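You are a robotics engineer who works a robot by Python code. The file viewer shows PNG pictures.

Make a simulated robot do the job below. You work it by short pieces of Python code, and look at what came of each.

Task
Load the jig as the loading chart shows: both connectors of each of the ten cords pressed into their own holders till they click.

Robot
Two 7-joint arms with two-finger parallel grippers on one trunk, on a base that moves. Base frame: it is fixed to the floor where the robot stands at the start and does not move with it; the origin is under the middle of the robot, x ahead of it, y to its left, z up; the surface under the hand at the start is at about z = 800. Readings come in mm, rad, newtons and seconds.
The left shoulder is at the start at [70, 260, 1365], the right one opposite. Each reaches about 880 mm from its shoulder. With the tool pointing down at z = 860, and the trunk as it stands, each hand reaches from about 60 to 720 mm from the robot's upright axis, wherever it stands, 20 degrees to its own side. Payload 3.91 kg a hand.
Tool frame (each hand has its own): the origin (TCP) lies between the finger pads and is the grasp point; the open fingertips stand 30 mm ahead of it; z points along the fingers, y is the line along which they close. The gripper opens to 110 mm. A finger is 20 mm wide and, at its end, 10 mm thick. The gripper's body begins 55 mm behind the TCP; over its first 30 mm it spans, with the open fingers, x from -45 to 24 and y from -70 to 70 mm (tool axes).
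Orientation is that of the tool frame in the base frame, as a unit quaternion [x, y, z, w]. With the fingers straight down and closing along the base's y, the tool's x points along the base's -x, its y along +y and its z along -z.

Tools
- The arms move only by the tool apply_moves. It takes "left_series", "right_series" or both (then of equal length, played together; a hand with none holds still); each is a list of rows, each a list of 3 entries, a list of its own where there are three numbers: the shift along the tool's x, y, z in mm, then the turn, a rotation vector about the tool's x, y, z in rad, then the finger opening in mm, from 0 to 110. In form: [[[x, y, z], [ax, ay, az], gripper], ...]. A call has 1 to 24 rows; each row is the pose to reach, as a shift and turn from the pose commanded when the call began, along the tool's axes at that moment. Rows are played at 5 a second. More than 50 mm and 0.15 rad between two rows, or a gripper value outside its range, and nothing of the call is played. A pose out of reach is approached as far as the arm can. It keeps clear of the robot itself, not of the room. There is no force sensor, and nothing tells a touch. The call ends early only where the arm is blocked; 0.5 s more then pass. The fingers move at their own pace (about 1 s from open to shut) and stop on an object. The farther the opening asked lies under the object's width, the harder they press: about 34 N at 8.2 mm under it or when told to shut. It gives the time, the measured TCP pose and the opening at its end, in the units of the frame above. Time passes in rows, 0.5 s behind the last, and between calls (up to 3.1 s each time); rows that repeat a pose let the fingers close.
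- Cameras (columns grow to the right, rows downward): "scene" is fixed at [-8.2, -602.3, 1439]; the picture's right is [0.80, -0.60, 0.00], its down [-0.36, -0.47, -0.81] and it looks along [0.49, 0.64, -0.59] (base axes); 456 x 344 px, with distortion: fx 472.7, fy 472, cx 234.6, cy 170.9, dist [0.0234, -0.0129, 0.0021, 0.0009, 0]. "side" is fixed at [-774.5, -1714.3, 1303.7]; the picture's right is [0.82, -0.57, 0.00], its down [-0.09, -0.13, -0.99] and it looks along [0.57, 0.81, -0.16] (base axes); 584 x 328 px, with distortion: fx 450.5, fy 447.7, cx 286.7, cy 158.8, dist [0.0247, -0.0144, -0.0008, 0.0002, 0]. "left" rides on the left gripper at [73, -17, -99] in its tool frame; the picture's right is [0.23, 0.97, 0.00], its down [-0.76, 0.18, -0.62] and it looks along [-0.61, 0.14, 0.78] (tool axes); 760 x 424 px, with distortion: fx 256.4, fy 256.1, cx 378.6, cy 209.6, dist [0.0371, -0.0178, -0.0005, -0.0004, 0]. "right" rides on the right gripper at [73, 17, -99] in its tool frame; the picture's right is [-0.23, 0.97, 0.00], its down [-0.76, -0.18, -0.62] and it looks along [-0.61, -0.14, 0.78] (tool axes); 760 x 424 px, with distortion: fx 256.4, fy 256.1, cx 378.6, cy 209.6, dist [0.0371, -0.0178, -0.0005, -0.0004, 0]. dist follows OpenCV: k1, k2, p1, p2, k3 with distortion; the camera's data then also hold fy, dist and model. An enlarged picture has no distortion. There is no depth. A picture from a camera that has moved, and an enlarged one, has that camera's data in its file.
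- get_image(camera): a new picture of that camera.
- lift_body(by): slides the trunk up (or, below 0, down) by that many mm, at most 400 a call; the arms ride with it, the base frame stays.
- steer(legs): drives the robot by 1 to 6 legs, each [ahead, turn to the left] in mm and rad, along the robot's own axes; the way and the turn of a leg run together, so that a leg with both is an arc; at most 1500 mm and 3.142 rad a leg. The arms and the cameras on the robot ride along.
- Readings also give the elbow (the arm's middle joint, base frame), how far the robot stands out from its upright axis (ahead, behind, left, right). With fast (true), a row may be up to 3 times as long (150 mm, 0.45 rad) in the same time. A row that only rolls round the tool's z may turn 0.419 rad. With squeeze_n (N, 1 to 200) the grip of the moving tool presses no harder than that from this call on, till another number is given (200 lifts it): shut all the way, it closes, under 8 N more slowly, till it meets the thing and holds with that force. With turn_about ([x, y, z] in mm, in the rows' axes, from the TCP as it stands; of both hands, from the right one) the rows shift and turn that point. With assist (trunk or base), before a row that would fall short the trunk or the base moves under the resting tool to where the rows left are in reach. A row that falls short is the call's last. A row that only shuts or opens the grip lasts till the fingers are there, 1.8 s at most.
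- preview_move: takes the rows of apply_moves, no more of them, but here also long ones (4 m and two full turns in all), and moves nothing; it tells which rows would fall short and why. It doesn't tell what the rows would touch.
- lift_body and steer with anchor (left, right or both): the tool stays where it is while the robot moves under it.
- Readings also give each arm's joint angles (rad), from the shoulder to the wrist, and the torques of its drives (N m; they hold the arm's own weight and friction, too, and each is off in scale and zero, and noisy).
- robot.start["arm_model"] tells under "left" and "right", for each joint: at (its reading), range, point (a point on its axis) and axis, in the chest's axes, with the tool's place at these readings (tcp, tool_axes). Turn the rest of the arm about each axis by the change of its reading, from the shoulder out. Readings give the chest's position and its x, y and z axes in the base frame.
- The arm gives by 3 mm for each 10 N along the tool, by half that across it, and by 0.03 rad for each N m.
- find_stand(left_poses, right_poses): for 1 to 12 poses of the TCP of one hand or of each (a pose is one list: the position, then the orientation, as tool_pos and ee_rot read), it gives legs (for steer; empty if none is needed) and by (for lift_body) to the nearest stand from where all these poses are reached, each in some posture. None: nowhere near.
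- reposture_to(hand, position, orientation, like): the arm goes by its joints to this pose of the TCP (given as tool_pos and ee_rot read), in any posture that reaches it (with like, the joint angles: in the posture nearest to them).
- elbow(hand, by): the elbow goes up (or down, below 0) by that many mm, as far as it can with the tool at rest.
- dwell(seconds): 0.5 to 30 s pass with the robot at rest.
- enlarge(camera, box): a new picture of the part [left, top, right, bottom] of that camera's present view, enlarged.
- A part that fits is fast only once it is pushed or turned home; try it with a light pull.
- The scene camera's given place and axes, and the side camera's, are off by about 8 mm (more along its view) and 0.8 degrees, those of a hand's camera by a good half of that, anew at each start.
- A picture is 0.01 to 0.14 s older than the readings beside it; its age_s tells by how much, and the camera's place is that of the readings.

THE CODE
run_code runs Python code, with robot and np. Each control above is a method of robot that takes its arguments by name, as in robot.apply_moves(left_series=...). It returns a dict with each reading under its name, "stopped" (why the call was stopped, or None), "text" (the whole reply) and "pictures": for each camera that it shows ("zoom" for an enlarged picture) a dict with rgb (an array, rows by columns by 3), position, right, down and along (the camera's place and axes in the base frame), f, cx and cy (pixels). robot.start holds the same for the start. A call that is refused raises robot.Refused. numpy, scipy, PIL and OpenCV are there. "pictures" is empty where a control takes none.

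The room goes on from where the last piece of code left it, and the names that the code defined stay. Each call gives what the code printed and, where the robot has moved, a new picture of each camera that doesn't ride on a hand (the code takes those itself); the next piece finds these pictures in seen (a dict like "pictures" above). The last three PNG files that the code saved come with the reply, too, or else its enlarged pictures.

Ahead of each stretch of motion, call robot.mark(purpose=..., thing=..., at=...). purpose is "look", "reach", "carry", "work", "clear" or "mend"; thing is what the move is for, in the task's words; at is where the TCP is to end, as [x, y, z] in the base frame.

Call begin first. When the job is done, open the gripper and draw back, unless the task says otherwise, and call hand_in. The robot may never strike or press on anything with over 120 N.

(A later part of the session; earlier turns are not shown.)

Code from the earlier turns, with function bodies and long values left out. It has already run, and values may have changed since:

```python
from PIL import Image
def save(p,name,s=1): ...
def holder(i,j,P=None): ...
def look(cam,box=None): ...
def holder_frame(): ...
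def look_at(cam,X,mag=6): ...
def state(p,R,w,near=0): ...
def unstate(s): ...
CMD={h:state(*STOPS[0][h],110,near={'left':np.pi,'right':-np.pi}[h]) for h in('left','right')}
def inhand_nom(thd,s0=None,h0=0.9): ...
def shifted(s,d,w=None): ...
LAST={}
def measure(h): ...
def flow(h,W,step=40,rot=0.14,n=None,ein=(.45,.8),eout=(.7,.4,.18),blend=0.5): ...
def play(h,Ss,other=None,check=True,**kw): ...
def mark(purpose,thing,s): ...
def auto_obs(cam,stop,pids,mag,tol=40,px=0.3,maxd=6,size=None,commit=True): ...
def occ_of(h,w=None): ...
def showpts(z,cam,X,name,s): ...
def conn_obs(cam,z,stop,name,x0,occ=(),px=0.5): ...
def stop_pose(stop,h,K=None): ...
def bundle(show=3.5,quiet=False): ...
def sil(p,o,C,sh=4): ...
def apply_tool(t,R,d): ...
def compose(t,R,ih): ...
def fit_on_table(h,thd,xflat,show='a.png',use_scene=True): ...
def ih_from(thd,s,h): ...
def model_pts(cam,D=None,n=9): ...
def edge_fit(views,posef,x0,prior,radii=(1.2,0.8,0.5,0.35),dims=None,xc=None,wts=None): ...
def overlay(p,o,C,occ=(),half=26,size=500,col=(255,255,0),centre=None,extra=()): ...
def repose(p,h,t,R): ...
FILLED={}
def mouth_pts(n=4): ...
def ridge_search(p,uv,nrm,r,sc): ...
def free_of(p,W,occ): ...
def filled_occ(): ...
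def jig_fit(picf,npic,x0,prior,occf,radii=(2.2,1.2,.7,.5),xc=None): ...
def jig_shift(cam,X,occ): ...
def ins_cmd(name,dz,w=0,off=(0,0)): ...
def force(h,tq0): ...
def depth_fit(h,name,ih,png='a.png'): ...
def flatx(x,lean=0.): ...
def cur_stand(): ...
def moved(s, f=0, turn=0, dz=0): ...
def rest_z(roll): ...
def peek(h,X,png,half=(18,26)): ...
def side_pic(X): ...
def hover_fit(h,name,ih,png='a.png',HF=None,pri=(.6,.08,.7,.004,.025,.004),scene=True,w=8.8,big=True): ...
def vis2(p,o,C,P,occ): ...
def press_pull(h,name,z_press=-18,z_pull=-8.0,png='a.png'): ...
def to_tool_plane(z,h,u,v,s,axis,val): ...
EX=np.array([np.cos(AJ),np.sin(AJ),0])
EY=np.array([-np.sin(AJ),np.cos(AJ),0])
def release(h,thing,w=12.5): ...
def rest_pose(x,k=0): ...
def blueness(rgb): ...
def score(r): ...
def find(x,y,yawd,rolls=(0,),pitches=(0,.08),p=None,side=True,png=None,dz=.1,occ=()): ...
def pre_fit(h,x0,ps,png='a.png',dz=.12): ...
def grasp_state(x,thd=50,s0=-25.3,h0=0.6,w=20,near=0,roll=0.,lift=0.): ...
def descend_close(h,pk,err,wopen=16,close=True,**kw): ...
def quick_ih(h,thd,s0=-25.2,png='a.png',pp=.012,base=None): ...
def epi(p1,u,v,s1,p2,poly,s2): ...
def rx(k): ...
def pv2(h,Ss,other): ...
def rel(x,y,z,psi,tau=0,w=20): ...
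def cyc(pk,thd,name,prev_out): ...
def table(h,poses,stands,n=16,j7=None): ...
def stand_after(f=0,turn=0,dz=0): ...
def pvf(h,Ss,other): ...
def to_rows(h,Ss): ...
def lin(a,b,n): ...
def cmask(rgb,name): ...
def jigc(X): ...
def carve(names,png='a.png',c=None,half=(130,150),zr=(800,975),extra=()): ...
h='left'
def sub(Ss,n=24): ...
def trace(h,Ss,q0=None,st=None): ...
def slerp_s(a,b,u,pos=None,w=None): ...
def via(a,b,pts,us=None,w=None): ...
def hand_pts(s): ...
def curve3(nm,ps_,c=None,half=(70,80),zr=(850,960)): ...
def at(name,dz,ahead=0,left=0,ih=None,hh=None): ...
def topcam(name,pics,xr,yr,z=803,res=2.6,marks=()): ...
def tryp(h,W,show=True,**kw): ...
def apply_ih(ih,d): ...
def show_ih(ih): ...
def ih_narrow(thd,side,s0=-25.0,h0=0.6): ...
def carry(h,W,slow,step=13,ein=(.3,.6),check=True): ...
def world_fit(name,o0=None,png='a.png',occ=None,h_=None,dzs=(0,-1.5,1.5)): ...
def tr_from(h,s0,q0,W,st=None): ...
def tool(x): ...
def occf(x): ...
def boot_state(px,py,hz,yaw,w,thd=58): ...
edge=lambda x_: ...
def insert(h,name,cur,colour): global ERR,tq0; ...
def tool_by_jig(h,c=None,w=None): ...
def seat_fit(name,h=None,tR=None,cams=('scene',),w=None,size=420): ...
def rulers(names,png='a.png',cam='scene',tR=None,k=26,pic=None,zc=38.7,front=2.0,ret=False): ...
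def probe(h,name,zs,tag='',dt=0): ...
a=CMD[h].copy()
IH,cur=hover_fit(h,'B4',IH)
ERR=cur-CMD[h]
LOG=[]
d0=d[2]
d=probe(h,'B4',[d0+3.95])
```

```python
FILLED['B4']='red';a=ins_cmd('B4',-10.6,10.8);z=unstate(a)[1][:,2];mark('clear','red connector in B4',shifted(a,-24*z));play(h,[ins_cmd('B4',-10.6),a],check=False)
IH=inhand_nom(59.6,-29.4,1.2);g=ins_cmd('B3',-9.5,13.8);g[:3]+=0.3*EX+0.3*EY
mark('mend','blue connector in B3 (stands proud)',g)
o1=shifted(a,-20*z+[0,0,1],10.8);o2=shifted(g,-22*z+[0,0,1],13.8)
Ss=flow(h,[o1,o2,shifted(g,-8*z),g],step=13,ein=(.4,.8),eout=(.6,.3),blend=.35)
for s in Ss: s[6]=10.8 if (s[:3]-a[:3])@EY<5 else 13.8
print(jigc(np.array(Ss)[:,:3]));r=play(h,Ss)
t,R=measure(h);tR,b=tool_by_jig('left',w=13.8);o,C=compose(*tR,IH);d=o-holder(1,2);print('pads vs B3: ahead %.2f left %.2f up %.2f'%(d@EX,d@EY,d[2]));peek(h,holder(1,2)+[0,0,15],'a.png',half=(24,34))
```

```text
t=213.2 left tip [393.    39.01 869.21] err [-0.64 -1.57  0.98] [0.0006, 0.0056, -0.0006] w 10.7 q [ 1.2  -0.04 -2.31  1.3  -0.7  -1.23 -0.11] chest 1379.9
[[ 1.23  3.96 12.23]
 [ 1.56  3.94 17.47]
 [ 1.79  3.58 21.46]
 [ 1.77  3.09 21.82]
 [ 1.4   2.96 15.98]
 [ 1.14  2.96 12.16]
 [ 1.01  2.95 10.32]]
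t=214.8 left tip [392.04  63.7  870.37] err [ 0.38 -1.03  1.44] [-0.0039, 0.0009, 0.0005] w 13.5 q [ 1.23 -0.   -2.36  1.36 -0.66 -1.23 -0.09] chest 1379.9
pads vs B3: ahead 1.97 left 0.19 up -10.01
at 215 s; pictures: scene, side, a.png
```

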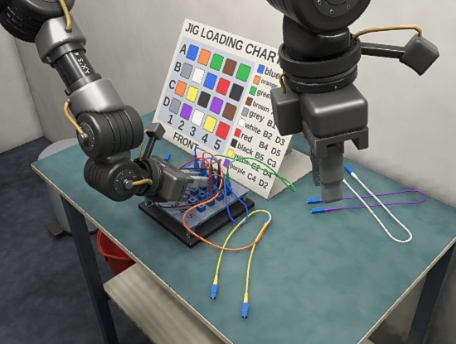

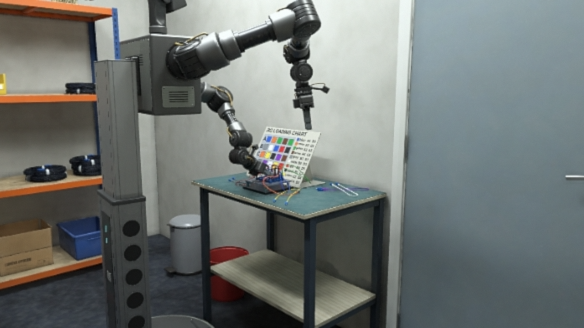

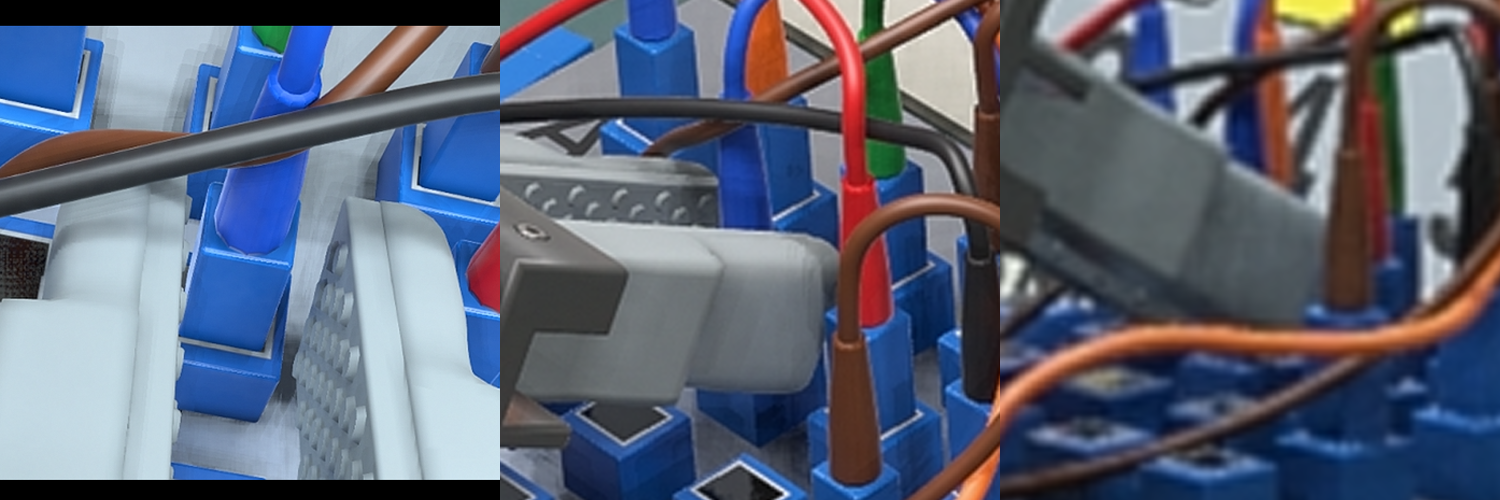

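```python
r=play(h,[shifted(CMD[h],0,0)],check=False);tR,b=tool_by_jig('left');t,R=tR
H=holder(1,2)+[0,0,-9.55];IH=(R.T@(H-t),R.T@holder_frame());show_ih(IH)
ERR=state(t,R,0,CMD[h][3])-CMD[h];ERR[6]=0;tq0=np.array(LAST[h+'_joint torques']);LOG=[];del FILLED['B3']
d0=depth_fit(h,'B3',IH,'b.png')[0][2];d=probe(h,'B3',[d0+2,d0+3.4]);print(d0,d)
```

```text
t=215.6 left tip [392.23  63.61 870.27] err [ 0.57 -1.11  1.33] [-0.0037, 0.0008, 0.0006] w 7.5 q [ 1.23 -0.   -2.36  1.36 -0.66 -1.23 -0.09] chest 1379.9
 slant 59.50 deg, finger corner s -28.79 h -0.95, nose y 0.11, yaw 0.18 roll -0.16
nose from B3 ahead -0.00 left 0.02 up -9.56 | tilt -0.000 -0.000 -0.000 [56, 14] 0.27 lag [-0.01  0.02 -0.01]
t=216.3 left tip [392.54  63.29 869.15] err [ 0.87 -1.44 -3.18] [-0.0042, -0.0042, -0.0027] w 7.5 q [ 1.23  0.   -2.36  1.37 -0.66 -1.23 -0.09] chest 1380.1
nose from B3 ahead -0.02 left 0.03 up -9.53 | tilt -0.002 0.006 -0.003 [56, 13] 0.28 lag [ 0.09  0.09 -3.37]
>> (np.float64(-6.1595769709585735), -9.53, [0.6, 1.6, 6.8])
-9.559576970958574 [-0.02  0.03 -9.53]
at 216 s; pictures: scene, side, b.png, a.png
```

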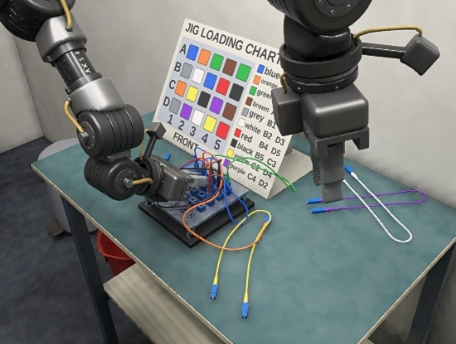

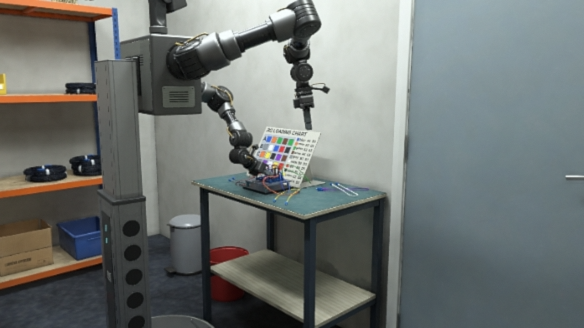

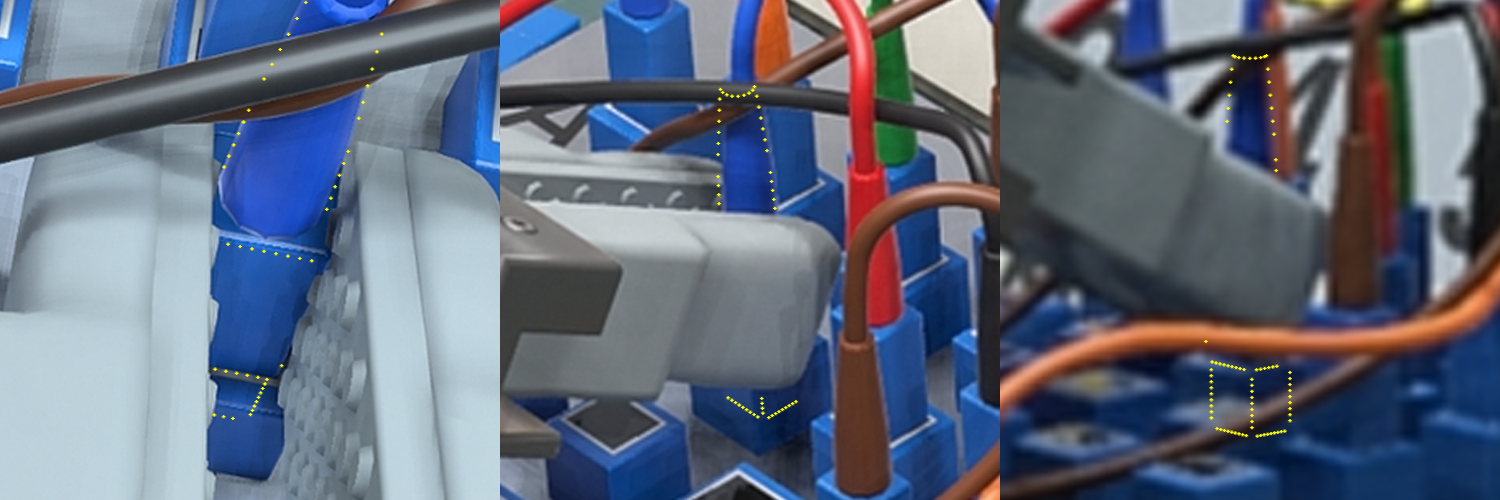

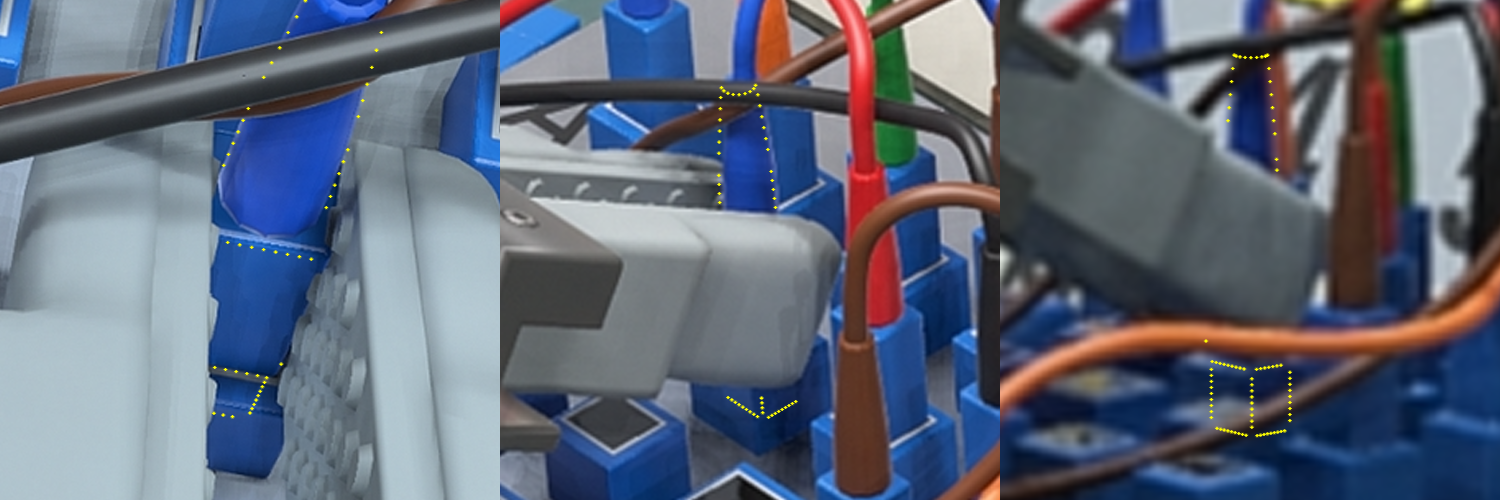

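```python
d=probe(h,'B3',[-10,-14,-17.5,-17.5,-13,-8.6]);d1=d[2];d=probe(h,'B3',[d1+3.4]);print(LOG)
Image.fromarray(np.vstack([rulers(['A5','B3','B4','B5','C5'],ret=True),rulers(['A5','B3','B4','B5','C5'],cam='side',ret=True)])).save('b.png')
topcam('c.png',[look('left',[0,40,260,330])],(220,480),(90,400),res=3.2)
```

```text
t=217.9 left tip [392.21  63.37 869.15] err [ 0.54 -1.36 -0.74] [-0.0053, 0.0067, -0.002] w 7.5 q [ 1.23 -0.   -2.37  1.36 -0.66 -1.24 -0.09] chest 1379.1
nose from B3 ahead 0.02 left 0.01 up -10.12 | tilt -0.003 -0.006 -0.003 [55, 13] 0.28 lag [-0.11  0.05 -1.53]
>> (-8.6, -10.12, [1.7, 0.5, 2.4])
t=218.3 left tip [391.87  63.32 869.38] err [ 0.2  -1.41 -2.38] [-0.0033, -0.0025, -0.0032] w 7.5 q [ 1.23  0.   -2.36  1.37 -0.66 -1.23 -0.09] chest 1379.9
nose from B3 ahead -0.03 left 0.03 up -9.75 | tilt -0.003 0.003 -0.003 [56, 13] 0.29 lag [ 0.02  0.1  -3.03]
>> (np.float64(-6.723716536011215), -9.75, [1.2, 1.5, 8.2])
[(np.float64(-6.1595769709585735), -9.53, [0.6, 1.6, 6.8]), (-8.6, -10.12, [1.7, 0.5, 2.4]), (np.float64(-6.723716536011215), -9.75, [1.2, 1.5, 8.2])]
at 218 s; pictures: scene, side, a.png, b.png, c.png
```

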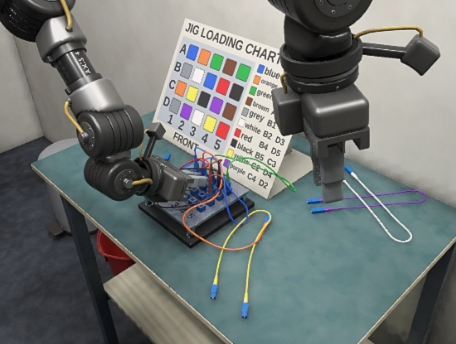

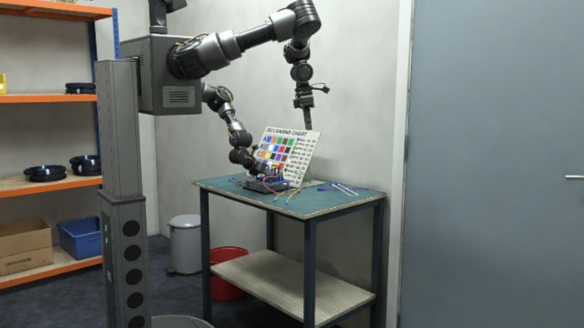

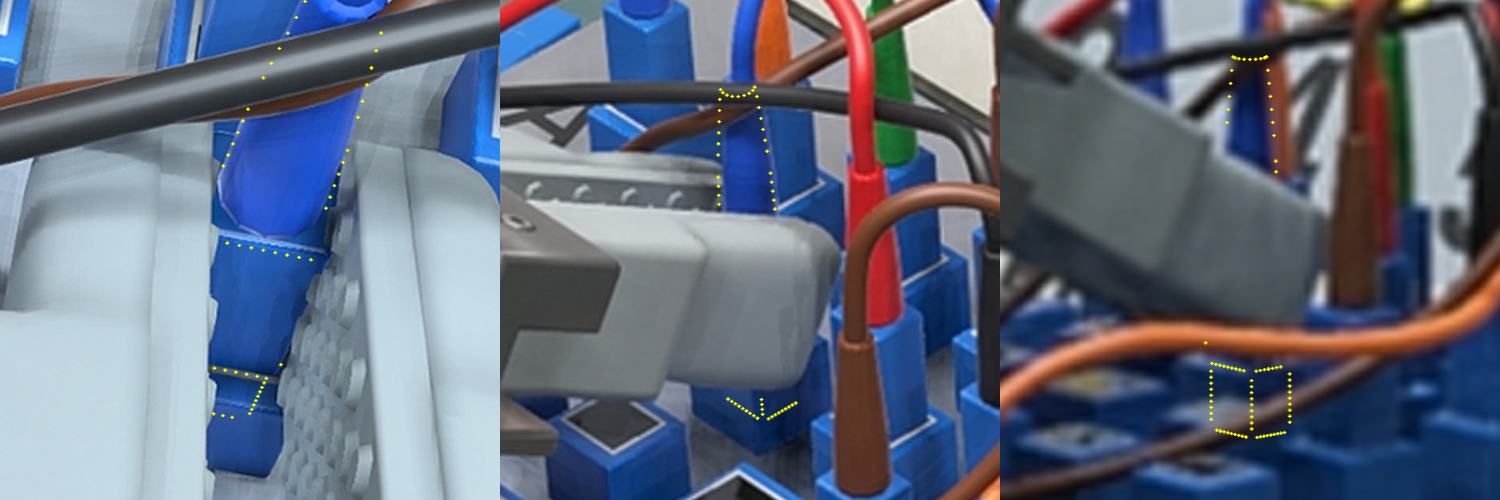

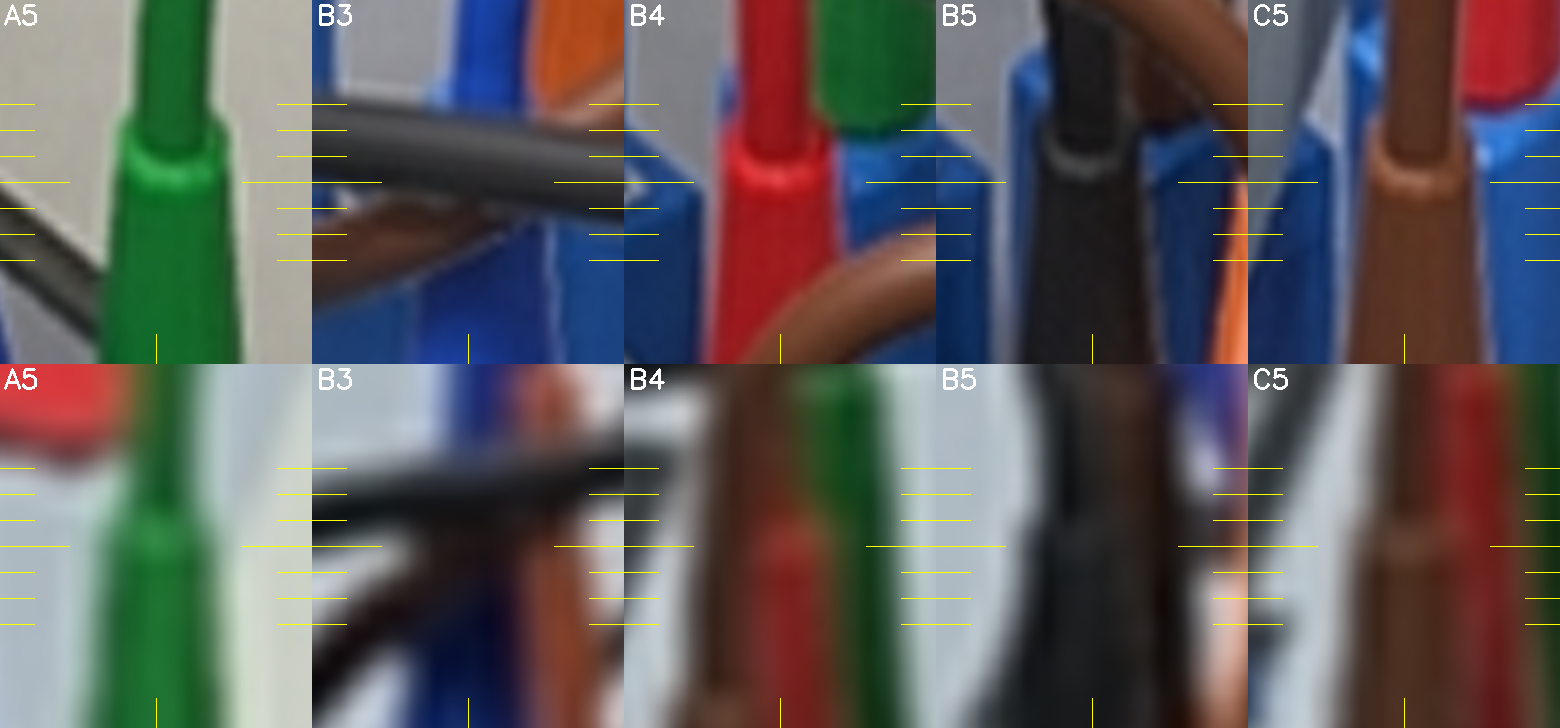

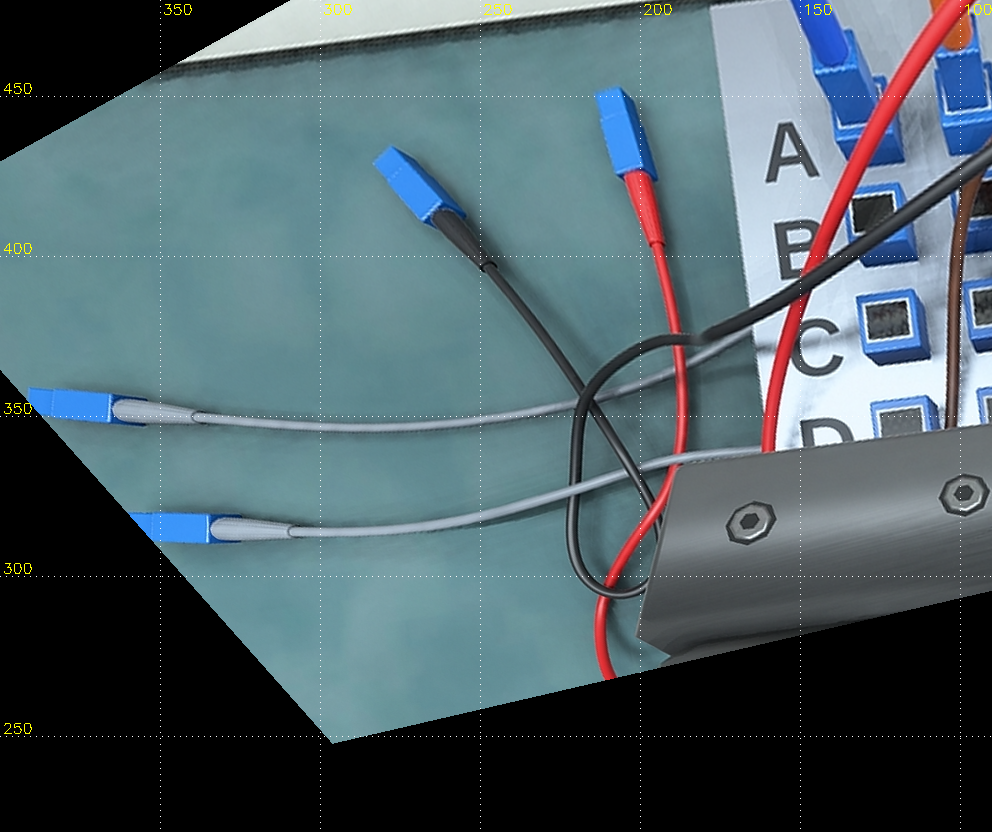

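```python
mark('mend','blue connector in B3 (lift clear and seat again)',ins_cmd('B3',4))
r=play(h,[ins_cmd('B3',z) for z in(-3,1.5,4.5)],check=False)
IH=apply_ih(IH,[0,0,-.5,0,.03,0]);IH,cur=hover_fit(h,'B3',IH,pri=(.8,.1,.9,.004,.035,.006))
```

```text
t=219.4 left tip [392.25  64.34 882.81] err [ 0.58 -0.38 -0.18] [-0.0047, 0.0062, -0.0017] w 7.5 q [ 1.24  0.02 -2.32  1.41 -0.7  -1.26 -0.09] chest 1380.1
tool corr [-0.44  0.06 -0.29] [-0.0005, -0.0005, 0.0021] [48, 9] 0.39
in hand d [-0.03  0.02  0.23] [-0.0, -0.057, 0.001] depth -0.41 [47, 79, 52] 0.39 slant 61.03 deg, finger corner s -28.88 h -0.45, nose y 0.15, yaw 0.23 roll -0.14
NOSE from B3 ahead -0.17 left 0.65 up 4.13 | tilt about ahead -0.003 left 0.021 up -0.001
at 219 s; pictures: scene, side, a.png, b.png
```

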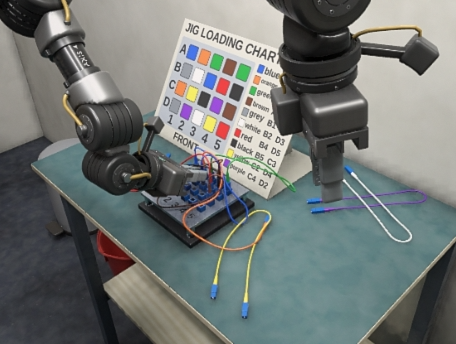

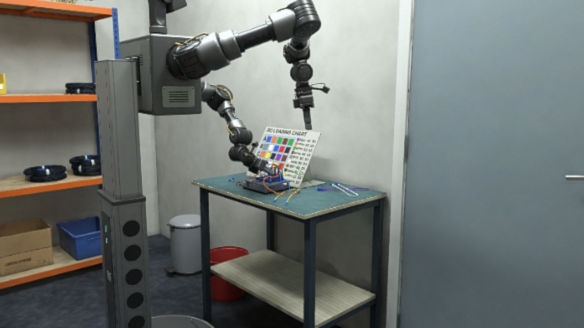

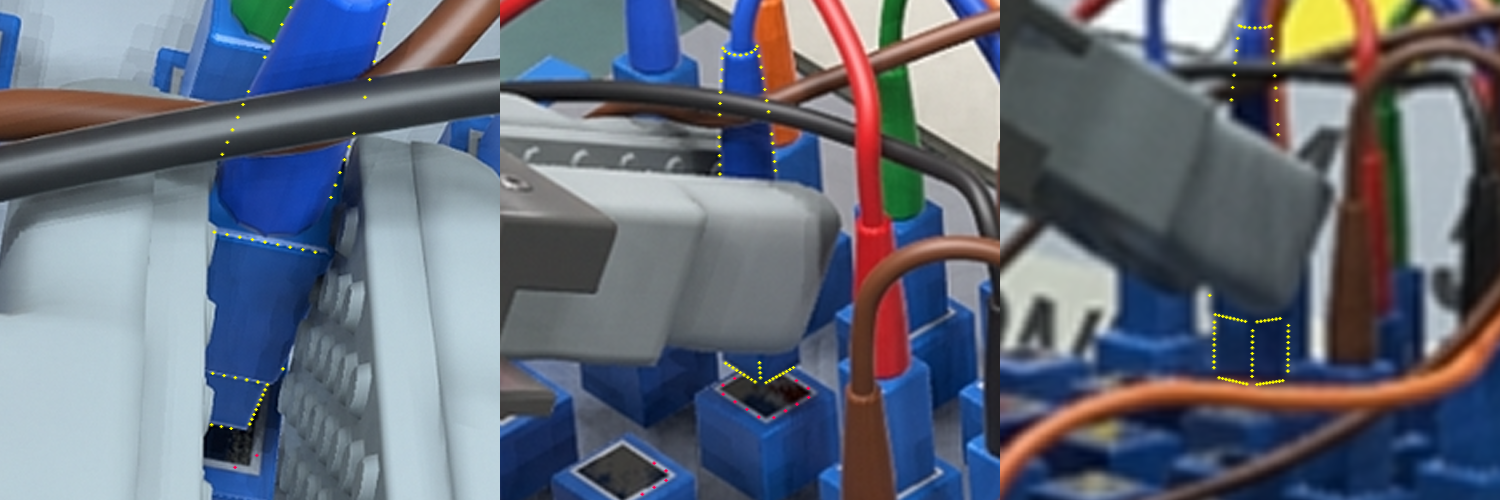

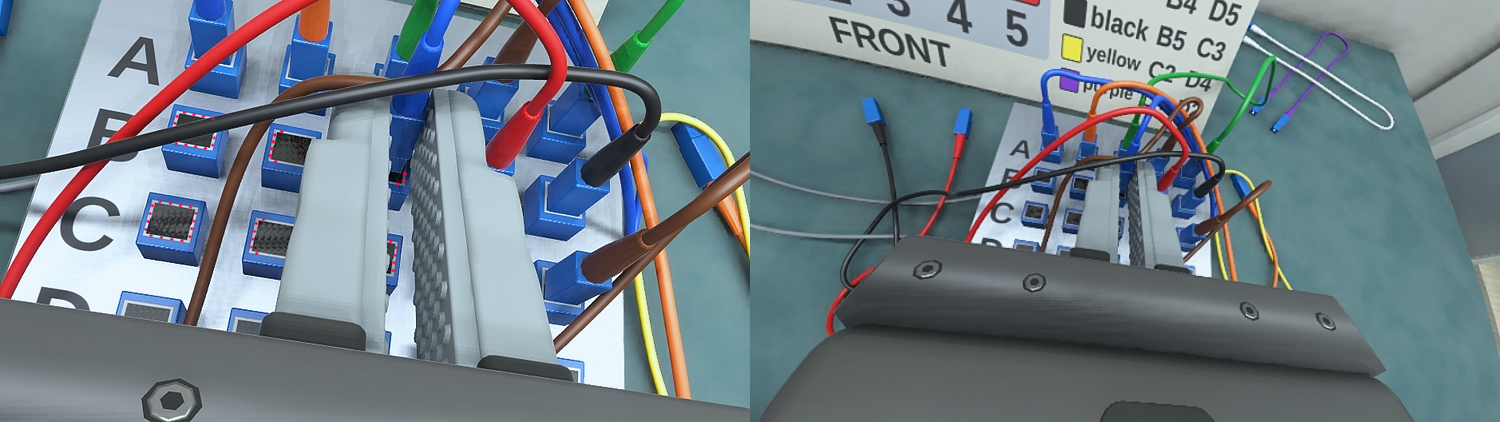

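```python
ERR=cur-CMD[h];ERR[6]=0;ERR[2]+=0.8;LOG=[];tq0=np.array(LAST[h+'_joint torques']);mark('work','blue connector into B3',ins_cmd('B3',-10))
d=probe(h,'B3',[1.5,-.8,-2.8,-4.5]);assert d[2]<-1.7
d=probe(h,'B3',[-8,-11.5,-15,-18,-18,-13,-7.1]);print(LOG)
Image.fromarray(np.vstack([rulers(['A5','B3','B4','B5','C5'],ret=True),rulers(['A5','B3','B4','B5','C5'],cam='side',ret=True)])).save('b.png')
```

```text
t=220.6 left tip [392.65  63.03 875.77] err [ 1.14 -0.95  2.22] [-0.0042, 0.0143, -0.0019] w 7.5 q [ 1.22  0.   -2.35  1.37 -0.67 -1.27 -0.09] chest 1379.3
nose from B3 ahead -0.25 left -0.06 up -3.10 | tilt -0.000 -0.008 -0.000 [43, 9] 0.41 lag [-0.4  -0.11  1.4 ]
>> (-4.5, -3.1, [-2.8, -1.1, -6.8])
t=222.4 left tip [391.73  62.85 869.68] err [ 0.22 -1.13 -1.27] [-0.0047, -0.0028, 0.0023] w 7.5 q [ 1.22 -0.   -2.36  1.36 -0.66 -1.25 -0.1 ] chest 1379.1
nose from B3 ahead -0.20 left 0.02 up -10.46 | tilt 0.004 0.009 -0.001 [55, 13] 0.31 lag [ 0.   -0.06 -3.36]
>> (-7.1, -10.46, [2.7, -2.7, 2.5])
[(-4.5, -3.1, [-2.8, -1.1, -6.8]), (-7.1, -10.46, [2.7, -2.7, 2.5])]
at 222 s; pictures: scene, side, a.png, b.png
```

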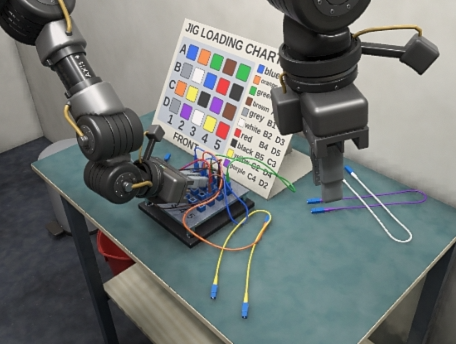

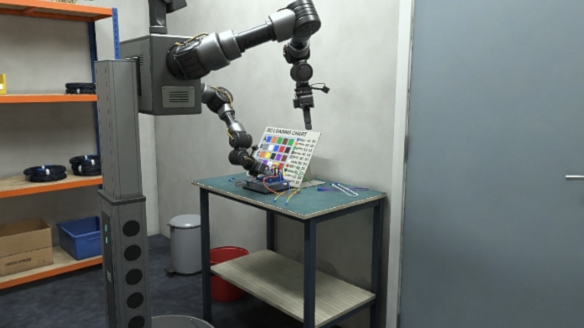

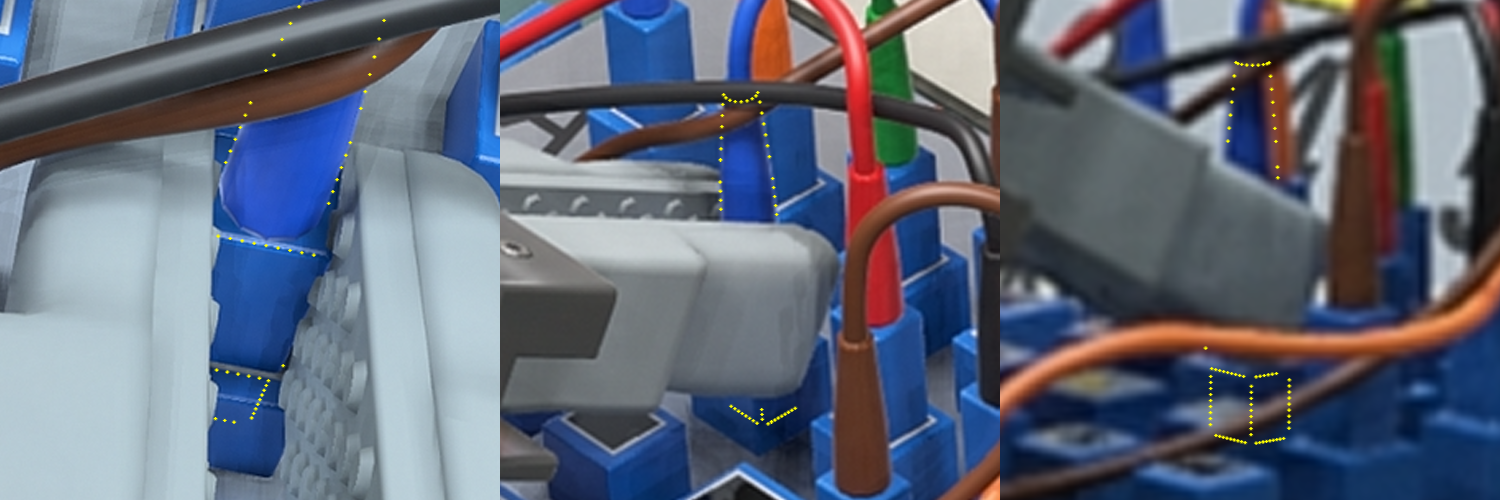

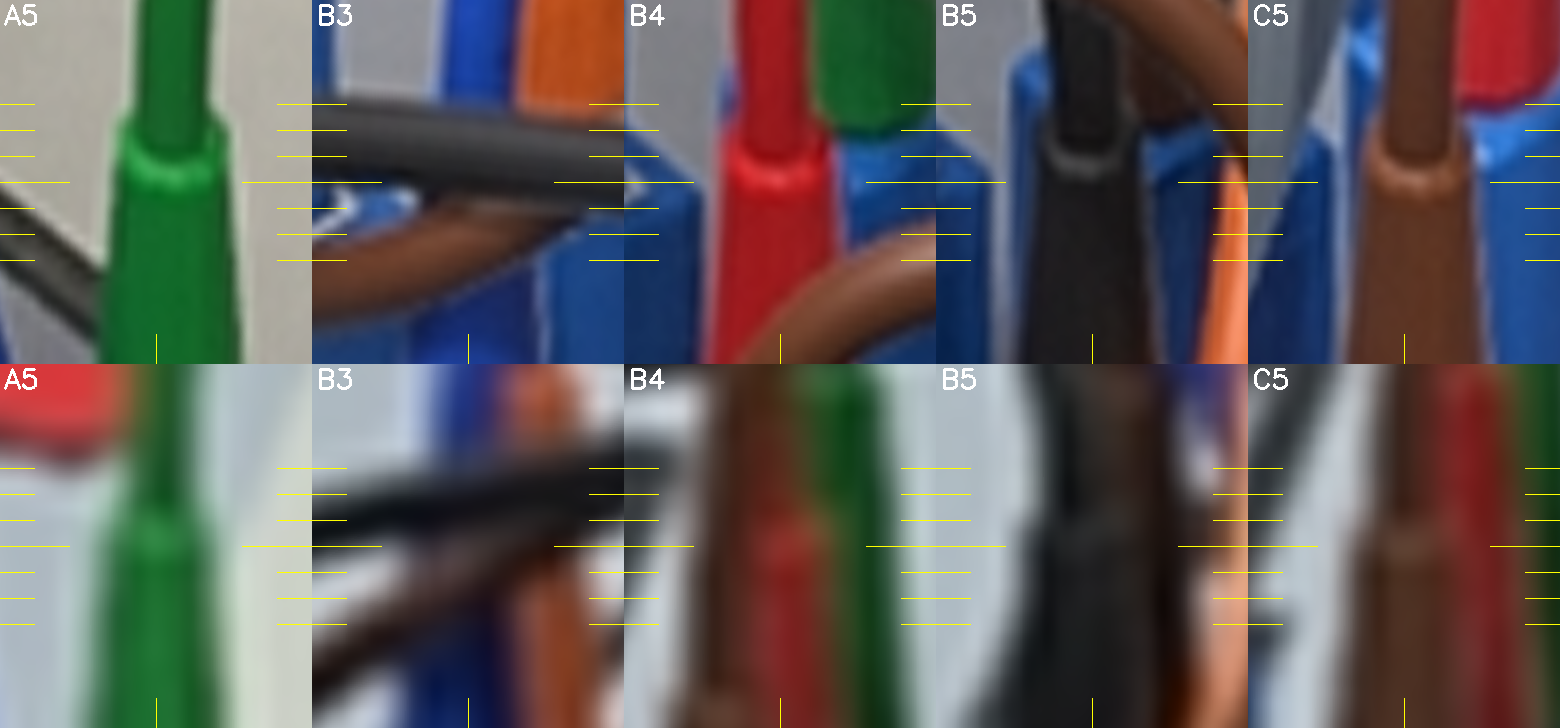

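```python
FILLED['B3']='blue'
def insert(h,name,cur,colour,zb=0.):
    global ERR,tq0
    ERR=cur-CMD[h];ERR[6]=0;ERR[2]+=zb;mark('work','%s connector into %s'%(colour,name),ins_cmd(name,-10))
    tq0=np.array(LAST[h+'_joint torques']);t,R=unstate(cur);z0=compose(t,R,IH)[0][2]-holder(0,0)[2]
    zs=([z0-0.45*(z0-1)] if z0>3 else [])+[min(1.2,z0),-0.8,-2.8,-4.5]
    play(h,[ins_cmd(name,z) for z in zs],check=False);print('force',force(h,tq0))
    d,c=depth_fit(h,name,IH,'b.png')
    if d[2]>-1.7 or np.hypot(d[0],d[1])>0.8: print('NOT ENTERED');return False
    d,c=press_pull(h,name,-18,-7.6)
    if d[2]<-9.9: FILLED[name]=colour;print('SEATED',name)
    return d[2]<-9.9
def release(h,thing,w=11.0,back=55):
    a=shifted(CMD[h],[0,0,-2.6],w);z=unstate(a)[1][:,2];out=shifted(a,-back*z+[0,0,6]);mark('clear',thing,out);play(h,[shifted(a,0,0),a],check=False);return out
a=shifted(CMD[h],[0,0,-2.6],11);z=unstate(a)[1][:,2];out=shifted(a,-55*z+[0,0,6])
for m1,m2 in (([318,85,915,-0.15,0.72,-.1],[295,205,885,-0.25,0.12,-.05]),([318,85,915,-0.05,0.75,-.2],[295,205,885,-0.2,0.15,-.1])):
    Ss=tryp(h,[out,np.r_[m1,14],np.r_[m2,14]],ein=(.25,.5,.8),eout=(.7,.4))
```

```text
11 ok q3 max -2.20 j5 min -0.83 j6 min -1.37 j2 min 0.02 end [ 1.63  0.37 -2.57  1.66 -0.49 -0.1  -0.59]
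11 ok q3 max -2.18 j5 min -0.83 j6 min -1.39 j2 min 0.02 end [ 1.62  0.41 -2.57  1.68 -0.43 -0.12 -0.57]
at 222 s; pictures: scene, side
```

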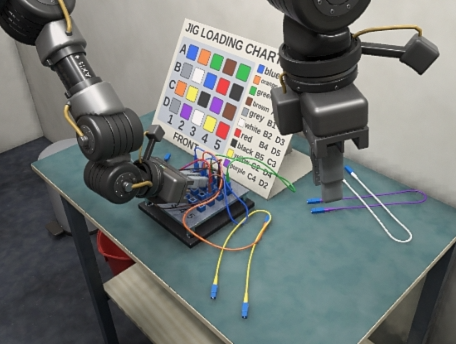

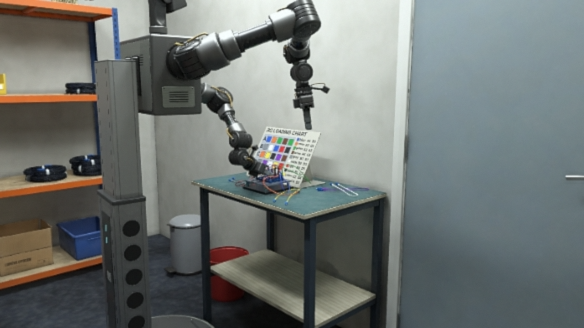

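```python
out=release(h,'blue connector in B3',w=11.2);mark('reach','black cord (loop, to unthread it)',np.array([300,218,805,0,0.3,0,14]))
r=play(h,flow(h,[out,np.r_[315,90,915,-0.05,0.75,-.18,14],np.r_[280,215,872,-0.05,0.35,-.05,14]],ein=(.25,.5,.8),eout=(.7,.4)))
save(look_at('left',[315,200,805],3.2),'a.png',1.9)
topcam('b.png',[look('left',[100,0,660,312]),look_at('left',[315,200,805],2.5)],(225,470),(110,400),res=3.6)
save(look_at('scene',[310,190,815],5),'c.png',2.2)
```

```text
t=223.4 left tip [389.75  62.8  867.61] err [-1.76 -1.18 -0.73] [-0.0044, 0.0029, -0.0038] w 11.8 q [ 1.22 -0.   -2.37  1.36 -0.65 -1.26 -0.09] chest 1379.5
t=226.5 left tip [279.33 215.5  870.56] err [-0.67  0.5  -1.44] [-0.0026, 0.0091, -0.002] w 14.0 q [ 1.44  0.58 -2.33  1.82 -0.53 -0.58 -0.57] chest 1380.4
at 227 s; pictures: scene, side, a.png, b.png, c.png
```

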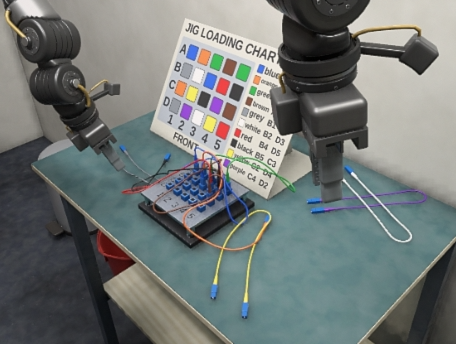

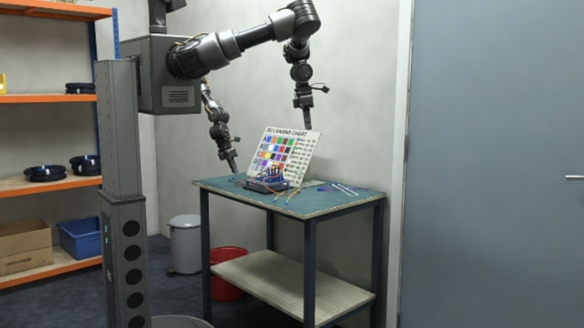

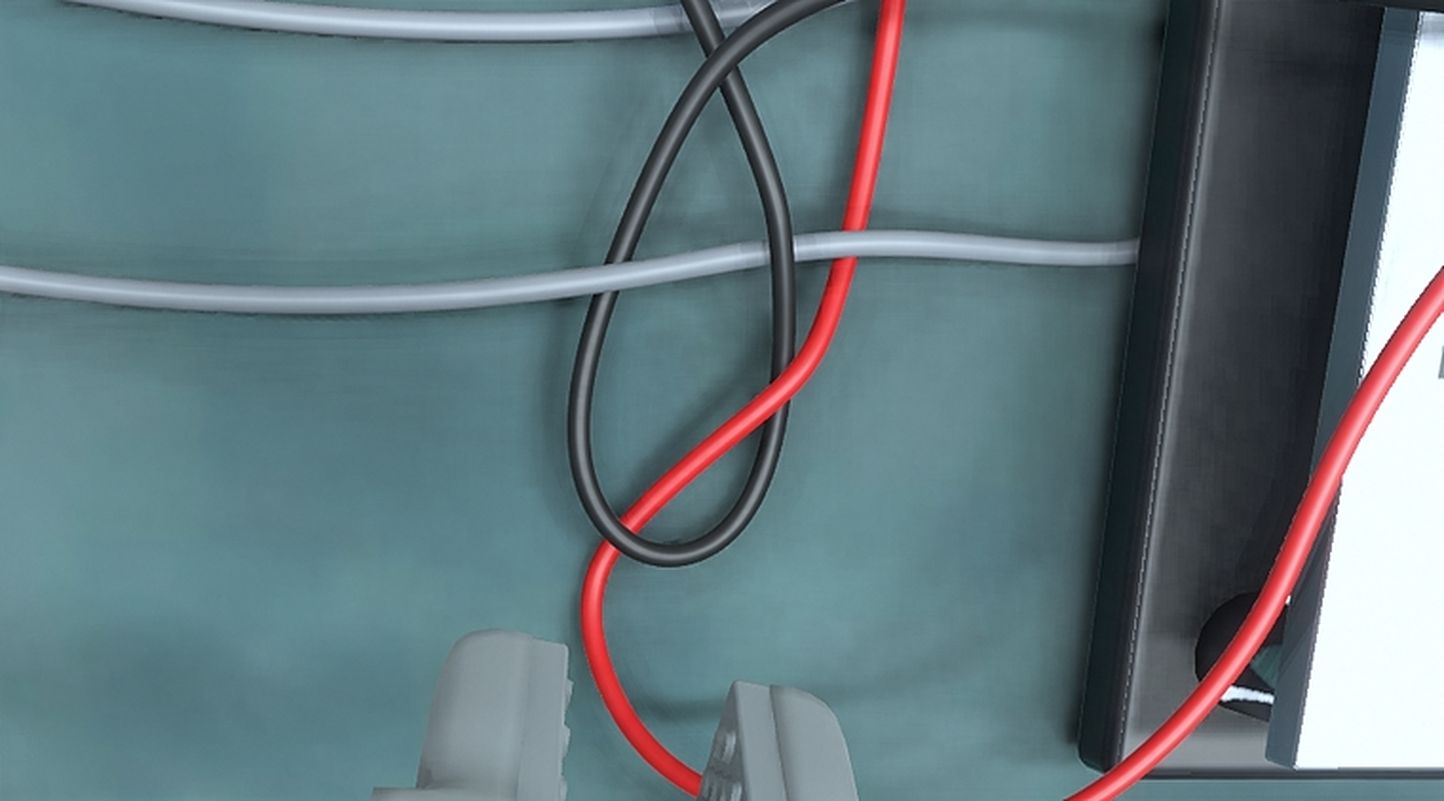

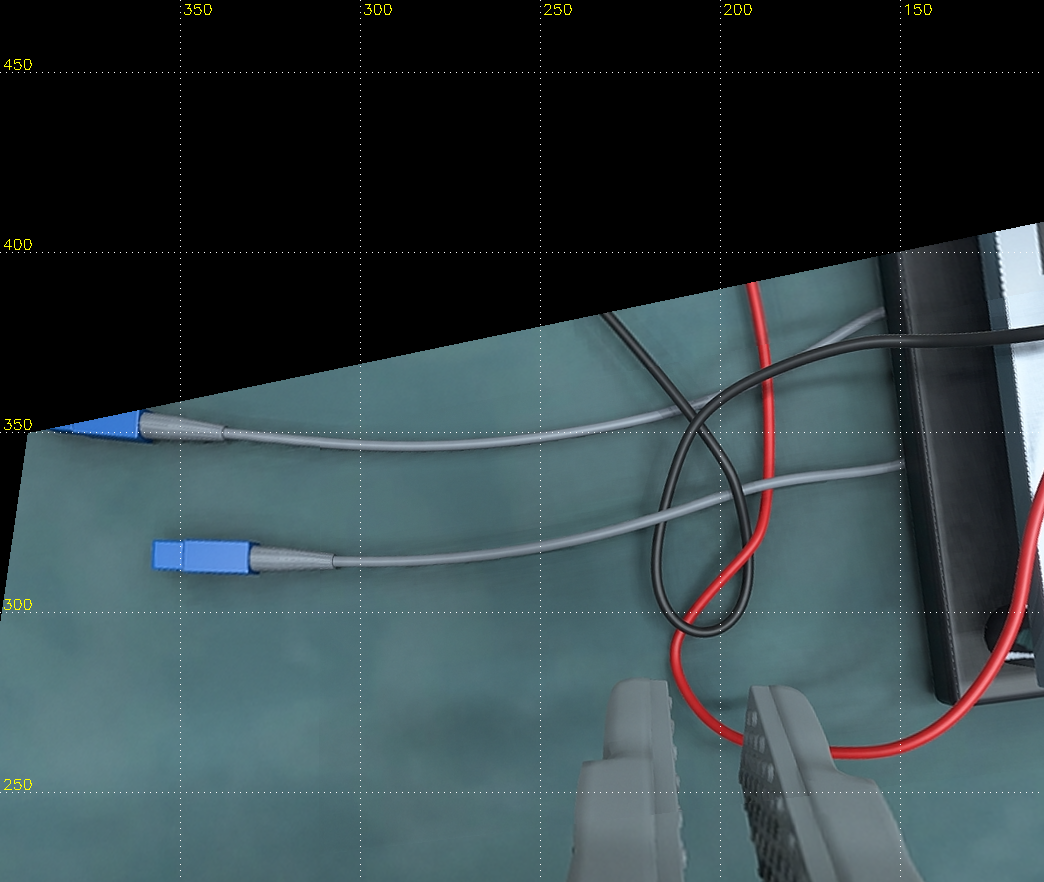

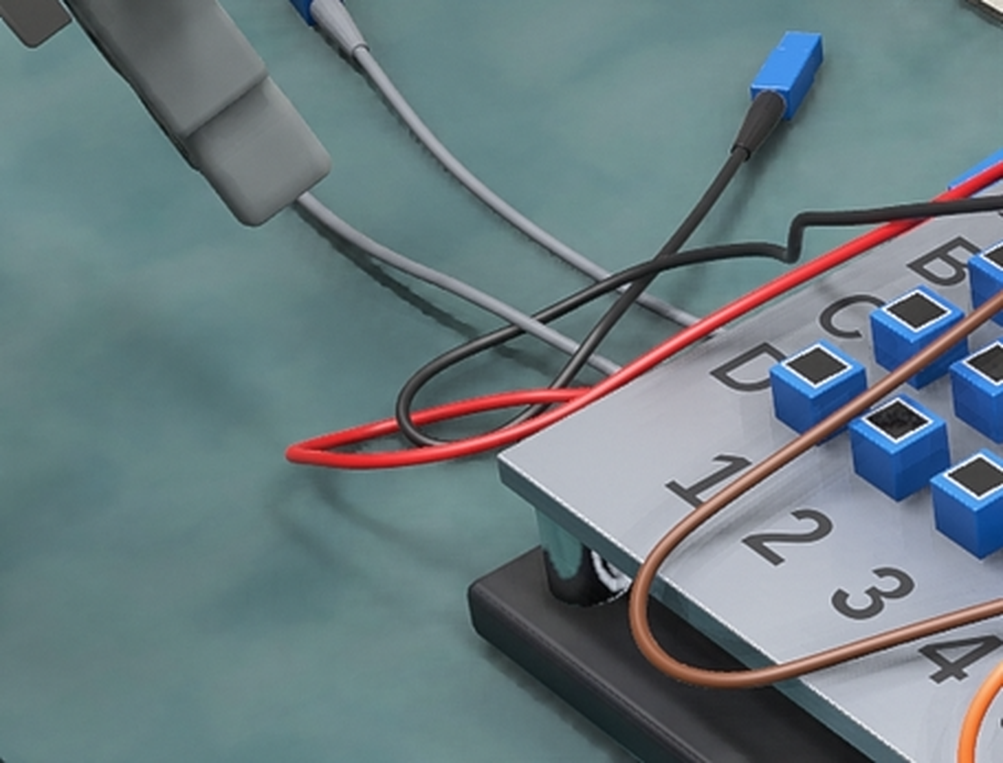

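```python
x,ps=find(315.5,357.5,89,rolls=(0,1.57),png='b.png',side=False)
pk=grasp_state(x,thd=50,s0=-25.0,near=-1.6);up=shifted(pk,[0,0,50]);print(pk,hand_pts(pk)[8:16].round())
Wr=[slerp_s(CMD[h],up,.55,[302,290,885],18),up,shifted(pk,[0,0,20])];Ss=tryp(h,Wr,ein=(.4,.8));print([int(hand_pts(s)[:16,2].min()) for s in Ss])
ihx=inhand_nom(50,-26,1.2);over=at('B1',24,-42,3,ih=ihx);over[4]-=.1
Wc=[pk,shifted(pk,[0,-8,45])]+via(up,over,[[318,270,890],[328,180,912]],[.35,.8],0)+[over,at('B1',4.5,-34,3,ih=ihx),at('B1',5.5,ih=ihx),at('B1',-18,ih=ihx)];tryp(h,Wr+Wc);print(np.array(Wc))
```

```text
conn [326.95 367.53] yaw 68.0 dz 0.0 pitch 4.7 roll -11.1 [37] 0.28
[320.6  351.77 806.39  -1.95  -0.62   0.    20.  ] [[316. 234. 869.]
 [307. 212. 901.]
 [242. 263. 869.]
 [233. 242. 901.]
 [304. 203. 845.]
 [295. 182. 878.]
 [230. 233. 845.]
 [221. 212. 878.]]
18 ok q3 max -2.34 j5 min -1.00 j6 min -0.52 j2 min 0.22 end [ 1.36  0.22 -2.57  1.28 -0.98 -0.37 -2.26]
[936, 942, 947, 950, 952, 954, 953, 950, 946, 942, 938, 933, 928, 915, 901, 887, 872, 865]
38 ok q3 max -1.92 j5 min -1.02 j6 min -1.26 j2 min 0.22 end [ 1.21  0.24 -2.21  1.5  -0.46 -1.14 -0.46]
[[320.6  351.77 806.39  -1.95  -0.62   0.    20.  ]
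 [320.6  343.77 851.39  -1.95  -0.62   0.    20.  ]
 [318.   270.   890.    -1.27  -0.18   0.37   0.  ]
 [328.   180.   912.    -0.24   0.56   0.25   0.  ]
 [339.22 108.63 902.55   0.13   0.77   0.     0.  ]
 [347.15 109.67 883.05   0.13   0.87   0.     0.  ]
 [381.25 111.08 884.05   0.13   0.87   0.     0.  ]
 [381.25 111.08 860.55   0.13   0.87   0.     0.  ]]
at 227 s; pictures: scene, side, b.png
```

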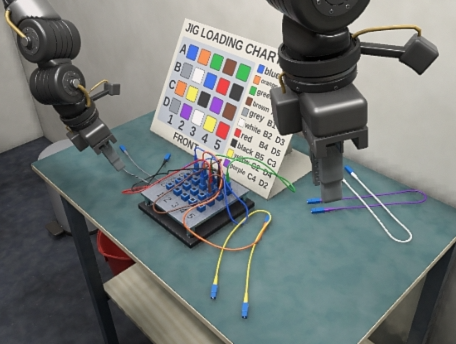

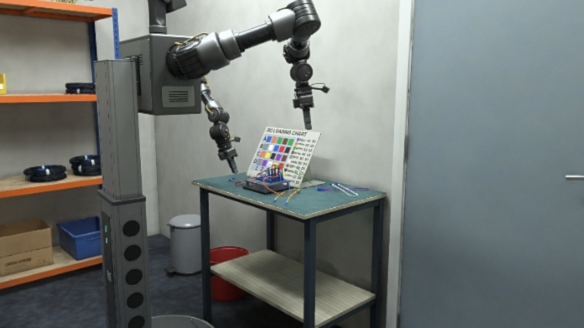

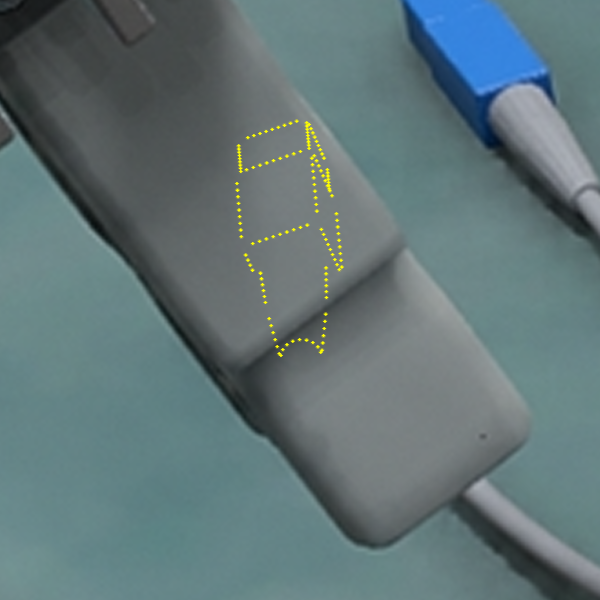

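```python
pg=look_at('left',[315,338,803],5.5)
for ro in(0,1.57): x,_=find(315.5,357.5,89,rolls=(ro,),p=pg,png='b.png' if ro==0 else 'c.png',side=False)
```

```text
conn [315.83 355.96] yaw 88.0 dz 0.1 pitch 0.3 roll -0.5 [137] 0.43
conn [315.56 355.24] yaw 88.4 dz -0.0 pitch 1.2 roll 89.1 [127] 0.48
at 227 s; pictures: b.png, c.png
```

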